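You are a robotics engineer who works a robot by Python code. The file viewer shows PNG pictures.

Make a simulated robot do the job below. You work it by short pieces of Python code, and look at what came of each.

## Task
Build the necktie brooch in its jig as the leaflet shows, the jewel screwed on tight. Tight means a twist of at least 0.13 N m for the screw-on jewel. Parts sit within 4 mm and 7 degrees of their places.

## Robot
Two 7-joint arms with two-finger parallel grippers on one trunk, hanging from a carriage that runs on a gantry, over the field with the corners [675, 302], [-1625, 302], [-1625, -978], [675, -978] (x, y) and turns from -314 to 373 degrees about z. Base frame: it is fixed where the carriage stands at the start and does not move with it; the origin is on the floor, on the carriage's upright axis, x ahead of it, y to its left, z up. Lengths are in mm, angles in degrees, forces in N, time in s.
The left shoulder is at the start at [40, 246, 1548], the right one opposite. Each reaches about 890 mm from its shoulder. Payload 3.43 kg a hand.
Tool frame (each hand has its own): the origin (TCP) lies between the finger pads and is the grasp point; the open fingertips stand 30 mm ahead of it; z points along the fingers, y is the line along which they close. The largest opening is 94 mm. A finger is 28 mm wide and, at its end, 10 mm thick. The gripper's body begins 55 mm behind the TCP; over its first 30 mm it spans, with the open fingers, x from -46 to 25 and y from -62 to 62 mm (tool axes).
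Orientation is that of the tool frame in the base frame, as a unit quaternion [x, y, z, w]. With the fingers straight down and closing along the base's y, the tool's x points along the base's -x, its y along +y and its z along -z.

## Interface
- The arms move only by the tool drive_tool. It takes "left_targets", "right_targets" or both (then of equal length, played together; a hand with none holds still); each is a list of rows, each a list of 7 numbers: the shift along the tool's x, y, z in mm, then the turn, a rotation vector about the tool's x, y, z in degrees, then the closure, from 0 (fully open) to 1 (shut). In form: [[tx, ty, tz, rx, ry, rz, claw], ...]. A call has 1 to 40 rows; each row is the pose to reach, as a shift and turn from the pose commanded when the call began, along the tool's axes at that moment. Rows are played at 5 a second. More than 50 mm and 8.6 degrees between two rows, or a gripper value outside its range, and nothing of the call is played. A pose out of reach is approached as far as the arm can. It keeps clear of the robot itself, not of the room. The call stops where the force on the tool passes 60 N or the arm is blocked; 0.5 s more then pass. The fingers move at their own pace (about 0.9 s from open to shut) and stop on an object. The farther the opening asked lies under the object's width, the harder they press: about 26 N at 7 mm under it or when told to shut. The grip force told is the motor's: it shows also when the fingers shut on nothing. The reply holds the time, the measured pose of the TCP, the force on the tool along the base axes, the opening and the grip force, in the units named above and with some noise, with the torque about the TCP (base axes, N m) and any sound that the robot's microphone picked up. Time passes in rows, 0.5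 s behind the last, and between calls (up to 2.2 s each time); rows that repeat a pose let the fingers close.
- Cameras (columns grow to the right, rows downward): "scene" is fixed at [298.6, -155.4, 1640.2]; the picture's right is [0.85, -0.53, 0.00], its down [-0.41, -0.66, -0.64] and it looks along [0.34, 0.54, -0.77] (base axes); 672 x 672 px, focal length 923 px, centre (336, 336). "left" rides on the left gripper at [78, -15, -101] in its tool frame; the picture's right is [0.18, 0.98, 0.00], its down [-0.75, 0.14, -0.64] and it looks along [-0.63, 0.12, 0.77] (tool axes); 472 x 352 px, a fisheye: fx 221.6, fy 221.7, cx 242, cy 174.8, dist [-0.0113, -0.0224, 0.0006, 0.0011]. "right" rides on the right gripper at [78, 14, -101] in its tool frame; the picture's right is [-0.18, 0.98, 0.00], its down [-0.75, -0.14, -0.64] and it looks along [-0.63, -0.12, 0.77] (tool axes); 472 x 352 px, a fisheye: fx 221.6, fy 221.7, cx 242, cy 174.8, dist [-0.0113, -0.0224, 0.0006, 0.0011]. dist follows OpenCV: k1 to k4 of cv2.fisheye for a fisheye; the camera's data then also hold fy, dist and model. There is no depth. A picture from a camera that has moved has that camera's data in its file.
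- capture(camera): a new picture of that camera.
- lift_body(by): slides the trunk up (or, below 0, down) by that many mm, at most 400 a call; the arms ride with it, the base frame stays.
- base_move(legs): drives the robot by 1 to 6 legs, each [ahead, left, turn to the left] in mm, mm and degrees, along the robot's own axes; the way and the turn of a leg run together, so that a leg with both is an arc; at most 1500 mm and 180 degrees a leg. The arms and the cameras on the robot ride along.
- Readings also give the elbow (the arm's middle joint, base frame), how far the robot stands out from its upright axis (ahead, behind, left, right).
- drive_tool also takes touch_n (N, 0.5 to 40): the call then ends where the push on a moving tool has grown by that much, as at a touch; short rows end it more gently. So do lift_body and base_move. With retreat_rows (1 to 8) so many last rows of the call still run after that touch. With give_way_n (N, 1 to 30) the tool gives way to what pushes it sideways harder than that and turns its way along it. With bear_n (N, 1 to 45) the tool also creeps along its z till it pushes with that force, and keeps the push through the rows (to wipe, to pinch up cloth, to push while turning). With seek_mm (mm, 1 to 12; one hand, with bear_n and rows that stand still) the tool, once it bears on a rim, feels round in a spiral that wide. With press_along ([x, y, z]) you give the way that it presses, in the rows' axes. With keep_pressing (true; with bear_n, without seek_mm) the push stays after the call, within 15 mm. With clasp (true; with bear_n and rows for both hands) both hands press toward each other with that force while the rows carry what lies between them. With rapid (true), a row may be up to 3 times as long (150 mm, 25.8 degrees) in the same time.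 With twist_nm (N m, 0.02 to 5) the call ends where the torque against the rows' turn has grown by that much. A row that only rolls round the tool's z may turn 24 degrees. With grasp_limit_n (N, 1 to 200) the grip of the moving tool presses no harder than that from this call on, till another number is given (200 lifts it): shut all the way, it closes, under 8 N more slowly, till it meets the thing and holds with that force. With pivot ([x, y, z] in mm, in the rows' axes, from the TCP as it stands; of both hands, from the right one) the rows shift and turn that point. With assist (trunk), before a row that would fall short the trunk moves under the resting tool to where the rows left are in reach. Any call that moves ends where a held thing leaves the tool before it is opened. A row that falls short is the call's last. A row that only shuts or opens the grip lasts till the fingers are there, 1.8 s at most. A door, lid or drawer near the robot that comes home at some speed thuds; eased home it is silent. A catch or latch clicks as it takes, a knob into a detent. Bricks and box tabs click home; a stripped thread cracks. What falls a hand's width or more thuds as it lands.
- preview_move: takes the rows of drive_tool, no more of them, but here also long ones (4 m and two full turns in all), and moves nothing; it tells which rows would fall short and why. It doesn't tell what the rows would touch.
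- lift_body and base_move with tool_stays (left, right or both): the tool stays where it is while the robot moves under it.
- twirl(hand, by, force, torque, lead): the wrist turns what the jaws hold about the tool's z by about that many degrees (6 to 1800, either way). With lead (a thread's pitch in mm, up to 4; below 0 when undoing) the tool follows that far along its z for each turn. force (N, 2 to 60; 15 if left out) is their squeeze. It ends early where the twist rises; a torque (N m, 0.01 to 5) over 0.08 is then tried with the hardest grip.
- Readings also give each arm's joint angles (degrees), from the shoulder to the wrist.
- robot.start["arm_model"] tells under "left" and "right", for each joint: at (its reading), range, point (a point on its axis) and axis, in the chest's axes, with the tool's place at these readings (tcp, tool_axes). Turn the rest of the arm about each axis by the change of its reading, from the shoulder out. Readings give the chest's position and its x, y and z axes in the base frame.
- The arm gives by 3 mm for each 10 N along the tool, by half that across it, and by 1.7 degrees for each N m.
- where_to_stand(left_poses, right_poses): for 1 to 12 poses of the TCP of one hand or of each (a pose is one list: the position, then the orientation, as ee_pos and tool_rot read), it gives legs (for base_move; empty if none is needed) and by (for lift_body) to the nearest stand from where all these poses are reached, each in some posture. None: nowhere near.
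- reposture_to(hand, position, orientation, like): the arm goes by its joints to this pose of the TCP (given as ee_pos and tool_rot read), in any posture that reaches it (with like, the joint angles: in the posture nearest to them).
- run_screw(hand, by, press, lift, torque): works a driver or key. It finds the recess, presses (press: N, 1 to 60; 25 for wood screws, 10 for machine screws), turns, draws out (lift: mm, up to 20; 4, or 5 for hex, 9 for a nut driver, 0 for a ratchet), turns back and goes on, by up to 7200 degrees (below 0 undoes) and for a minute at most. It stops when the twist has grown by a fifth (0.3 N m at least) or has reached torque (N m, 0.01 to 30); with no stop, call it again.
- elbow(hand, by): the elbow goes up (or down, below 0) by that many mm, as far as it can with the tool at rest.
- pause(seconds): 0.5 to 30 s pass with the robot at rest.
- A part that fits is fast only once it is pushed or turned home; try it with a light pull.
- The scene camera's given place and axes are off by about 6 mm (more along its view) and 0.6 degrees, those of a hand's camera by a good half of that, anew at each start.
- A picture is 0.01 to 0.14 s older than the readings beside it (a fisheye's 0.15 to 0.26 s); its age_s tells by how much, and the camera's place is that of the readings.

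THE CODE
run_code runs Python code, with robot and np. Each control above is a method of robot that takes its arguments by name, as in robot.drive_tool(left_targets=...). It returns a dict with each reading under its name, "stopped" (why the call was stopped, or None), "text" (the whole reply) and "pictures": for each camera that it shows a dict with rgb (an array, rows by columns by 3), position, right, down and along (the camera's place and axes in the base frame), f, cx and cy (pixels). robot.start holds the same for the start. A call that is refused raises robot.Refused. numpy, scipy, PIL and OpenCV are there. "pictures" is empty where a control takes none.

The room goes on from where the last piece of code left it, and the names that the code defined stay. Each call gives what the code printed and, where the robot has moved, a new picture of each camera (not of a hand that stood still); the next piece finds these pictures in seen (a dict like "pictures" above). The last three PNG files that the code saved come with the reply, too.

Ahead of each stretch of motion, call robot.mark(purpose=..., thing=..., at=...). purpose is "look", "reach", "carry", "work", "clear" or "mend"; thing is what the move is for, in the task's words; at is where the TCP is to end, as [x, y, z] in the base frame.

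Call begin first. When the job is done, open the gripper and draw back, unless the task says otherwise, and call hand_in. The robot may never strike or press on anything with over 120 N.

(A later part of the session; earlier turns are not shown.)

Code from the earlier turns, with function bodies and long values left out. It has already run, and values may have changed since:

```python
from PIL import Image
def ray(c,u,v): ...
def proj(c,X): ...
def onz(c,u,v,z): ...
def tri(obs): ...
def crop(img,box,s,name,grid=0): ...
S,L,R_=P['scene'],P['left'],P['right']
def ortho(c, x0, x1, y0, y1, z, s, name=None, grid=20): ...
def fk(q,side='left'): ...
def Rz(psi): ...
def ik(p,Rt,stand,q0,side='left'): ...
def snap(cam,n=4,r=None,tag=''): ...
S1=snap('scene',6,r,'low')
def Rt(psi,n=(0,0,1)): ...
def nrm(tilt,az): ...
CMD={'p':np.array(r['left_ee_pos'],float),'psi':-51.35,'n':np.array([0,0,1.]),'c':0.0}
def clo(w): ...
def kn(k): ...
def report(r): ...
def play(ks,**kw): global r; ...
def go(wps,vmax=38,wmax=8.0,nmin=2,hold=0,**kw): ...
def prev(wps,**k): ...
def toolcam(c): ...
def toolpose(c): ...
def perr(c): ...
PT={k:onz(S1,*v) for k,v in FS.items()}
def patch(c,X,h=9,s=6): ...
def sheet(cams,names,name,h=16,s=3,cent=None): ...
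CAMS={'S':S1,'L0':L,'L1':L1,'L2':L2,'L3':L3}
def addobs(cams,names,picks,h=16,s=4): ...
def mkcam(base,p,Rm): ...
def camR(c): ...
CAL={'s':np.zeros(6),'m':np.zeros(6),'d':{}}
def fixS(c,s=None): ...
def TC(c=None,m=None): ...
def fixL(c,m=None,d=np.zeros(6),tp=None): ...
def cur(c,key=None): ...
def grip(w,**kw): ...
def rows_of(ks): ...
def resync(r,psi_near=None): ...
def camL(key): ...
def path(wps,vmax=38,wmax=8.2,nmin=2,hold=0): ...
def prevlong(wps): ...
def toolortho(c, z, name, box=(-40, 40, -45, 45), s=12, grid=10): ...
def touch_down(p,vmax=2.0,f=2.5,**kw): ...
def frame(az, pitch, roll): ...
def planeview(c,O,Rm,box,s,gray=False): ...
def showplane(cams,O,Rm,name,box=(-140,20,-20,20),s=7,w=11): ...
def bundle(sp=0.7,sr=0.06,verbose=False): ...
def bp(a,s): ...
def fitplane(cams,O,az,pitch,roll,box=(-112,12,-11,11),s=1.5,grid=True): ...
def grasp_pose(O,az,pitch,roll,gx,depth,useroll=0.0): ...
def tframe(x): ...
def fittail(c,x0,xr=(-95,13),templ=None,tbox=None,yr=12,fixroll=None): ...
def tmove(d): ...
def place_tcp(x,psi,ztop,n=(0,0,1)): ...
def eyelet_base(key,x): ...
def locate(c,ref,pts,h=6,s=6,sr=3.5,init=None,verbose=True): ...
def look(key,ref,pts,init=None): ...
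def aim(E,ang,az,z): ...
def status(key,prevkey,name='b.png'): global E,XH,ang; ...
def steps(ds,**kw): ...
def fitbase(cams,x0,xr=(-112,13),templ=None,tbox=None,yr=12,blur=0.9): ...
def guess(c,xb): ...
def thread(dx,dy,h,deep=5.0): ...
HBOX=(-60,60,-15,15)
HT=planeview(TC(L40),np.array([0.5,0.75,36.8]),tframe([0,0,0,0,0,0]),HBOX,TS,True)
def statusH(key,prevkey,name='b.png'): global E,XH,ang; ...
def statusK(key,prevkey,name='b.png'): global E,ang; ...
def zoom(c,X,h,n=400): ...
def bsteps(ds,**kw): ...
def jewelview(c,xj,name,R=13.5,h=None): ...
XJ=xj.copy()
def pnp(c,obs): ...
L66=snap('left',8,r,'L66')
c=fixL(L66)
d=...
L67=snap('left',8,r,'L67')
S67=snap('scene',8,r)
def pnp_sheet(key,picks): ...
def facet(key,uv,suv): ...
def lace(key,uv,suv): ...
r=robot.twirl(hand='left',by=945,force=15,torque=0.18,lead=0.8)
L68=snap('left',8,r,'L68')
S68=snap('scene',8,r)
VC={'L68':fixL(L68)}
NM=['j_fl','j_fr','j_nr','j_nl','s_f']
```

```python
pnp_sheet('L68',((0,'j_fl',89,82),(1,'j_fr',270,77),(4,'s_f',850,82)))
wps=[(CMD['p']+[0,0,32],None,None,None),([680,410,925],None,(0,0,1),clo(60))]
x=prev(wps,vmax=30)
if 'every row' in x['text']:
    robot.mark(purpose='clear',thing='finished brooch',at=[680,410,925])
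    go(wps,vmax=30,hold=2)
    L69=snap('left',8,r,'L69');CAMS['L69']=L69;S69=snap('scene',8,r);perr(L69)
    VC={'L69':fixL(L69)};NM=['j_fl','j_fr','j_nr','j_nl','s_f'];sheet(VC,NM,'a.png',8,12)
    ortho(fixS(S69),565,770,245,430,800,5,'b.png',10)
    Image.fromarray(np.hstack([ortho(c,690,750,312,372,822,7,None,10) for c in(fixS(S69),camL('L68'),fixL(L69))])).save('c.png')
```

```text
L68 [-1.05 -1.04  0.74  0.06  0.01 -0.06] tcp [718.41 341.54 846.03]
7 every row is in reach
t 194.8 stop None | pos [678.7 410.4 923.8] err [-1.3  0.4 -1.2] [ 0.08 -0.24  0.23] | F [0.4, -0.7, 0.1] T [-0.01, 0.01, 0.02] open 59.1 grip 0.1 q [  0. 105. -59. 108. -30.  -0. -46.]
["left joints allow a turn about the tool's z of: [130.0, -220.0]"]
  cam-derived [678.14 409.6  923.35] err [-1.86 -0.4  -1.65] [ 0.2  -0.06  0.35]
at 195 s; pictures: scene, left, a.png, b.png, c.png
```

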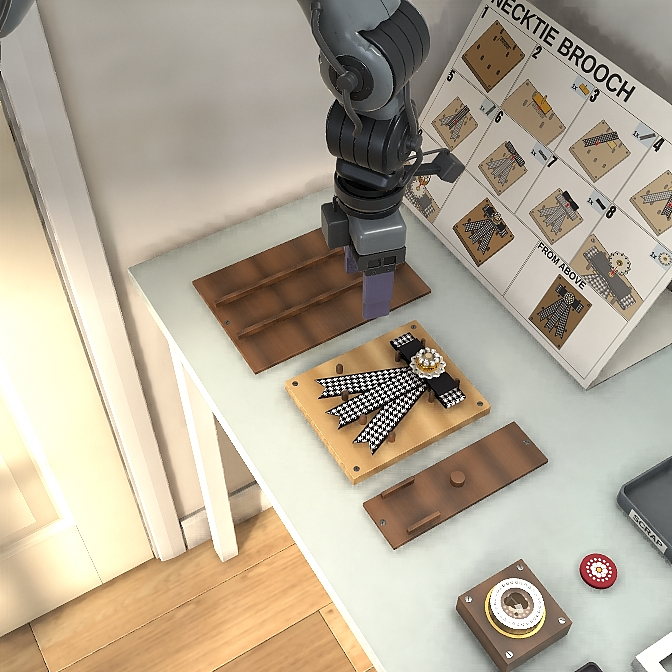

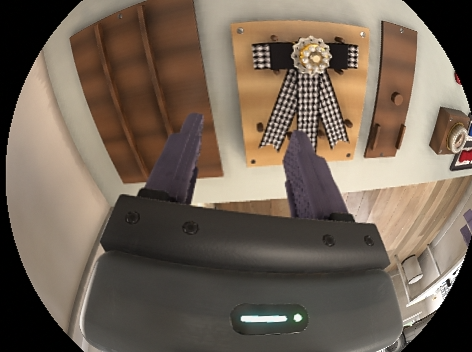

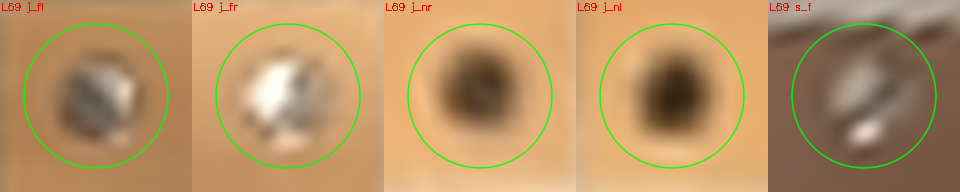

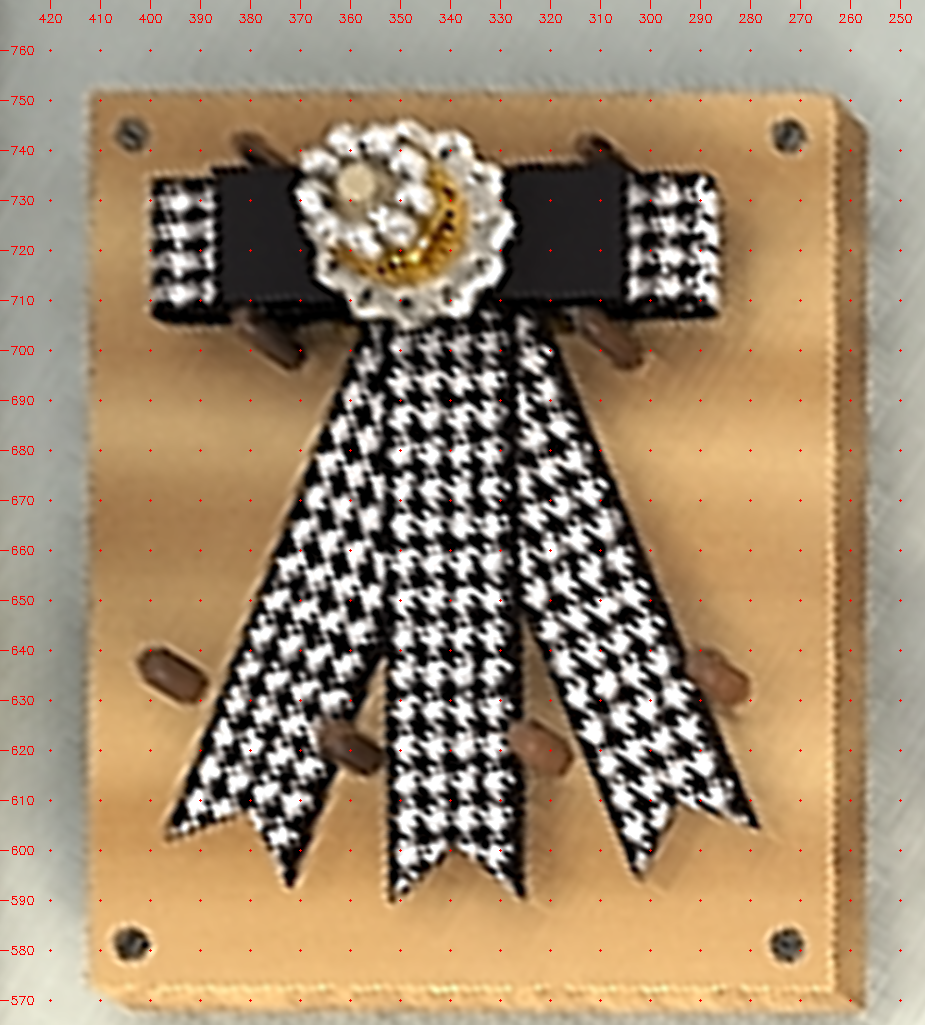

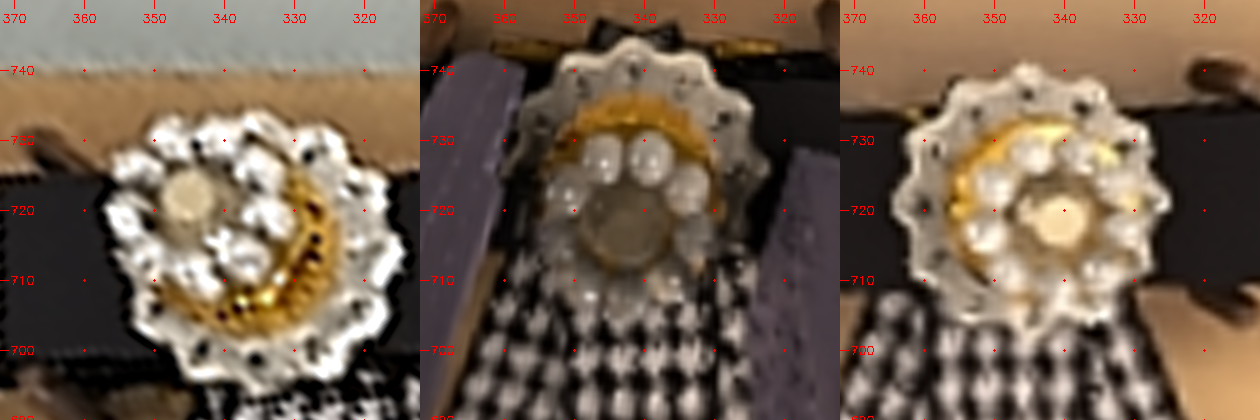

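```python
pnp_sheet('L69',((0,'j_fl',98,100),(1,'j_fr',287,98),(2,'j_nr',479,90),(3,'j_nl',673,96),(4,'s_f',870,98)))
Sf=fixS(S69);c9=fixL(L69)
def o2(c,u,v): return proj(c,np.array([750-v/7,372-(u%420)/7,822]))
print('facet',tri([(Sf,*o2(Sf,186,195)),(camL('L69'),*o2(c9,1062,222))]))
print('lace hole',tri([(Sf,*o2(Sf,312,153)),(camL('L69'),*o2(c9,1087,106)),(camL('L68'),*o2(camL('L68'),686,88))]))
print('lace hole',tri([(camL('L69'),*o2(c9,1026,92)),(camL('L68'),*o2(camL('L68'),635,71))]))
for x0 in ([719.3,341.7,795,-21.3,0,0],[719.3,341.7,797,22.7,1,0]):
    x=fitbase([Sf,camL('L69')],x0,xr=(-112,-55),yr=9);print('  middle',(x[:3]+frame(*x[3:]).apply([-57,0,0])).round(1))
x=fitbase([Sf,camL('L69')],[719.3,341.7,799.3,0.3,1.5,0],xr=(-85,-30),yr=9)
x=fitbase([Sf,camL('L69')],[719.5,341.5,804.5,90,0,0],xr=(44,53),templ=HT,tbox=HBOX,yr=10)
x=fitbase([Sf,camL('L69')],[719.5,341.5,804.5,90,0,0],xr=(-53,-45),templ=HT,tbox=HBOX,yr=10)
ortho(camL('L69'),565,770,245,430,805,5,'a.png',10)
a=ortho(camL('L68'),700,765,280,405,793.2,9,None,10);Image.fromarray((255*(a/255.)**0.7).astype(np.uint8)).save('b.png')
Image.fromarray(np.hstack([S1['rgb'],S69['rgb']])).save('c.png')
```

```text
L69 [ 0.35  0.13  0.31  0.02  0.06 -0.01] tcp [678.5  409.73 923.65]
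facet (array([719.4201398 , 342.08407748, 827.33520812]), [0.07, 0.07])
lace hole (array([733.46400855, 333.63024243, 812.26484909]), [0.34, 0.59, 0.65])
lace hole (array([735.740393  , 342.20786316, 811.9351214 ]), [0.55, 0.55])
base: eyelet [719.43 341.9  794.61] [-21.04  -0.25   0.59] ncc 0.95
  middle [666.2 362.4 794.9]
base: eyelet [719.05 342.58 796.41] [23.04 -0.17  0.1 ] ncc 0.96
  middle [666.6 320.3 796.6]
base: eyelet [719.09 341.86 798.26] [ 1.   -0.21  0.13] ncc 0.97
base: eyelet [718.92 341.64 807.62] [90.46 -3.55 -0.59] ncc 0.97
base: eyelet [719.69 342.4  804.29] [90.42  0.14  0.56] ncc 0.98
at 195 s; pictures: a.png, b.png, c.png
```

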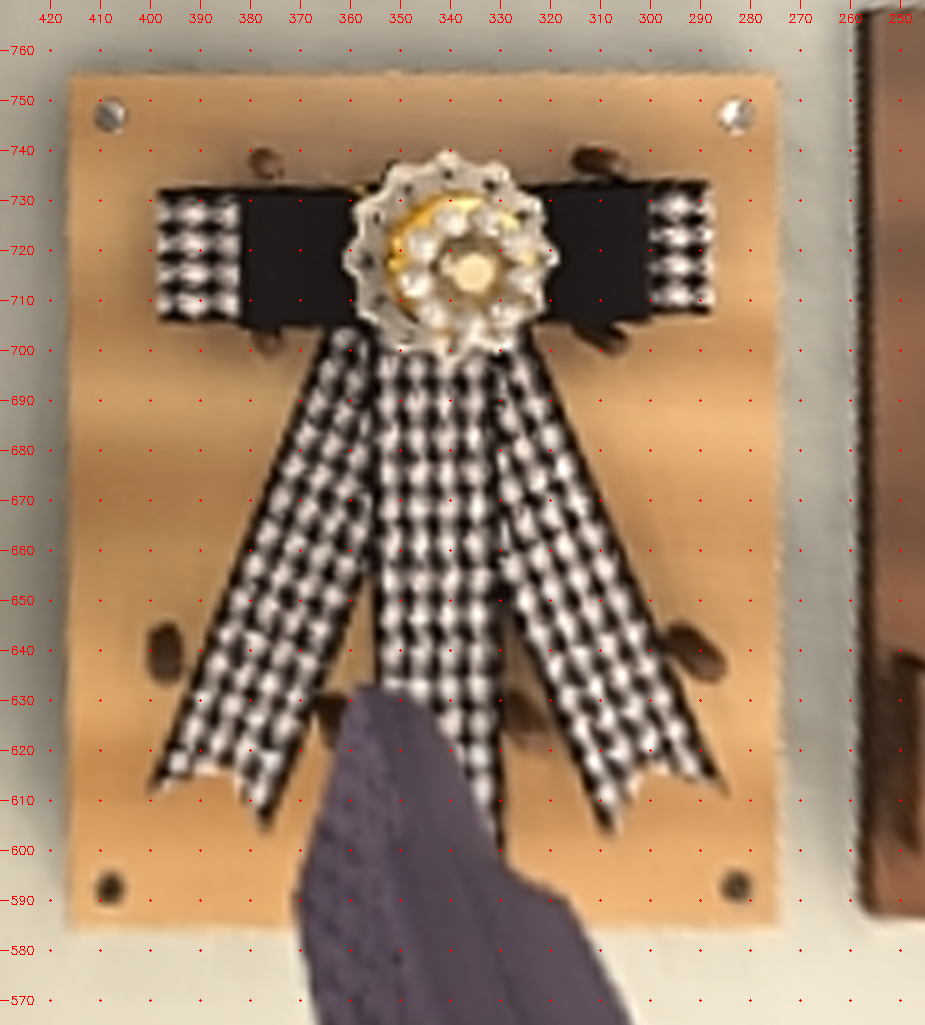

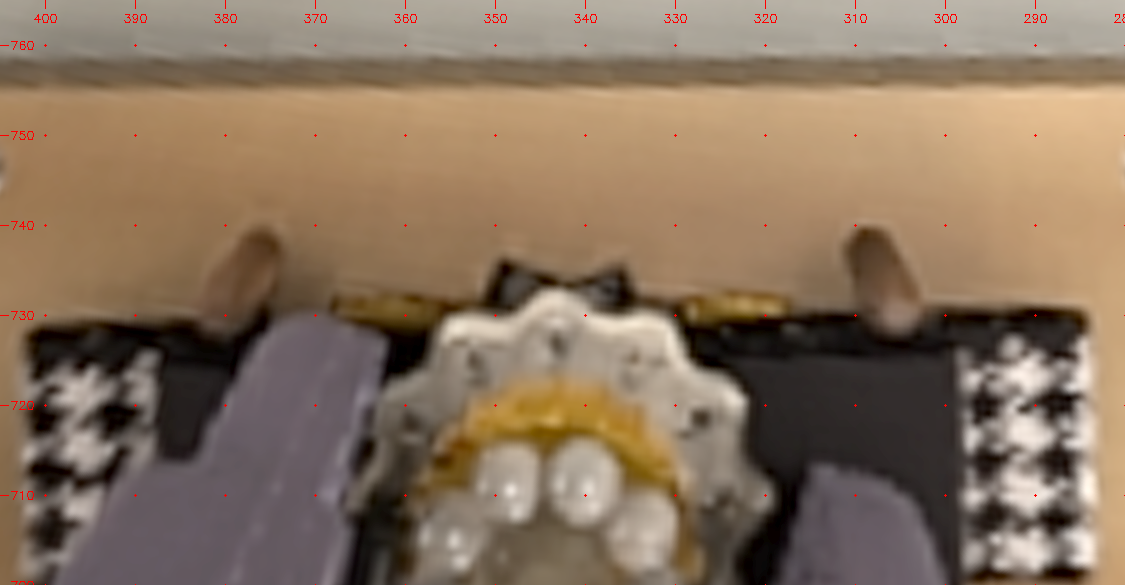

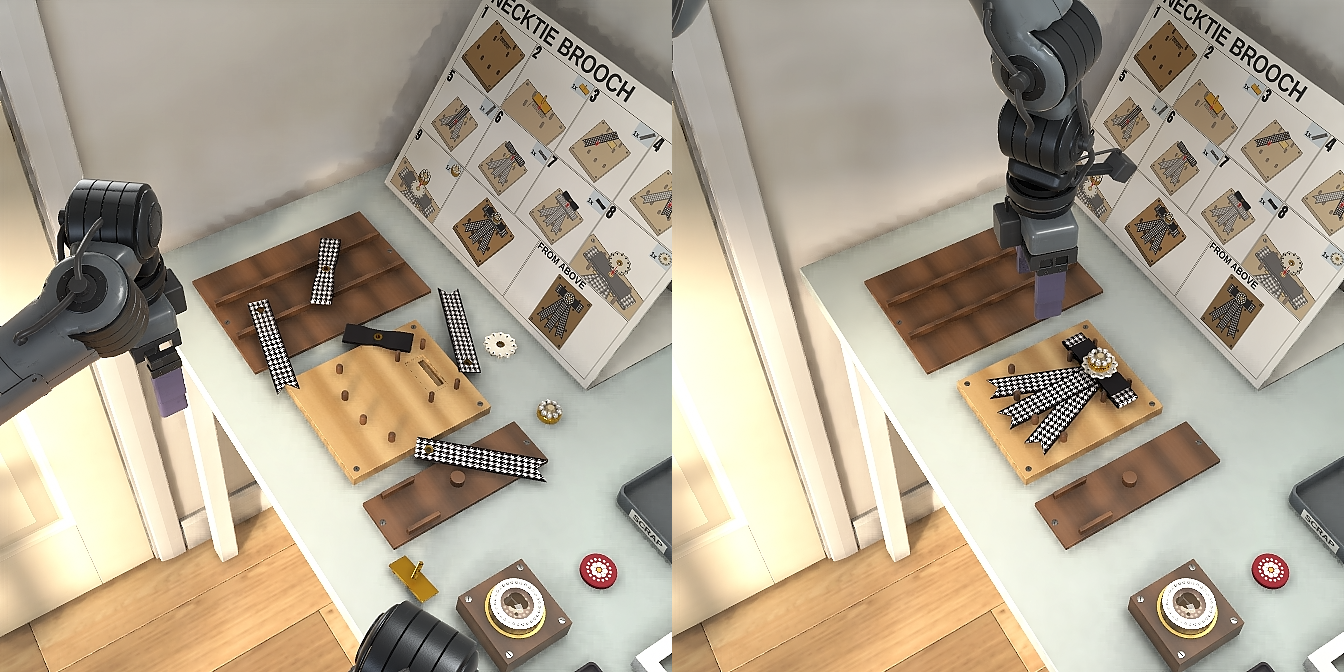

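Request:
hand_in()

```text
Handed in.
```

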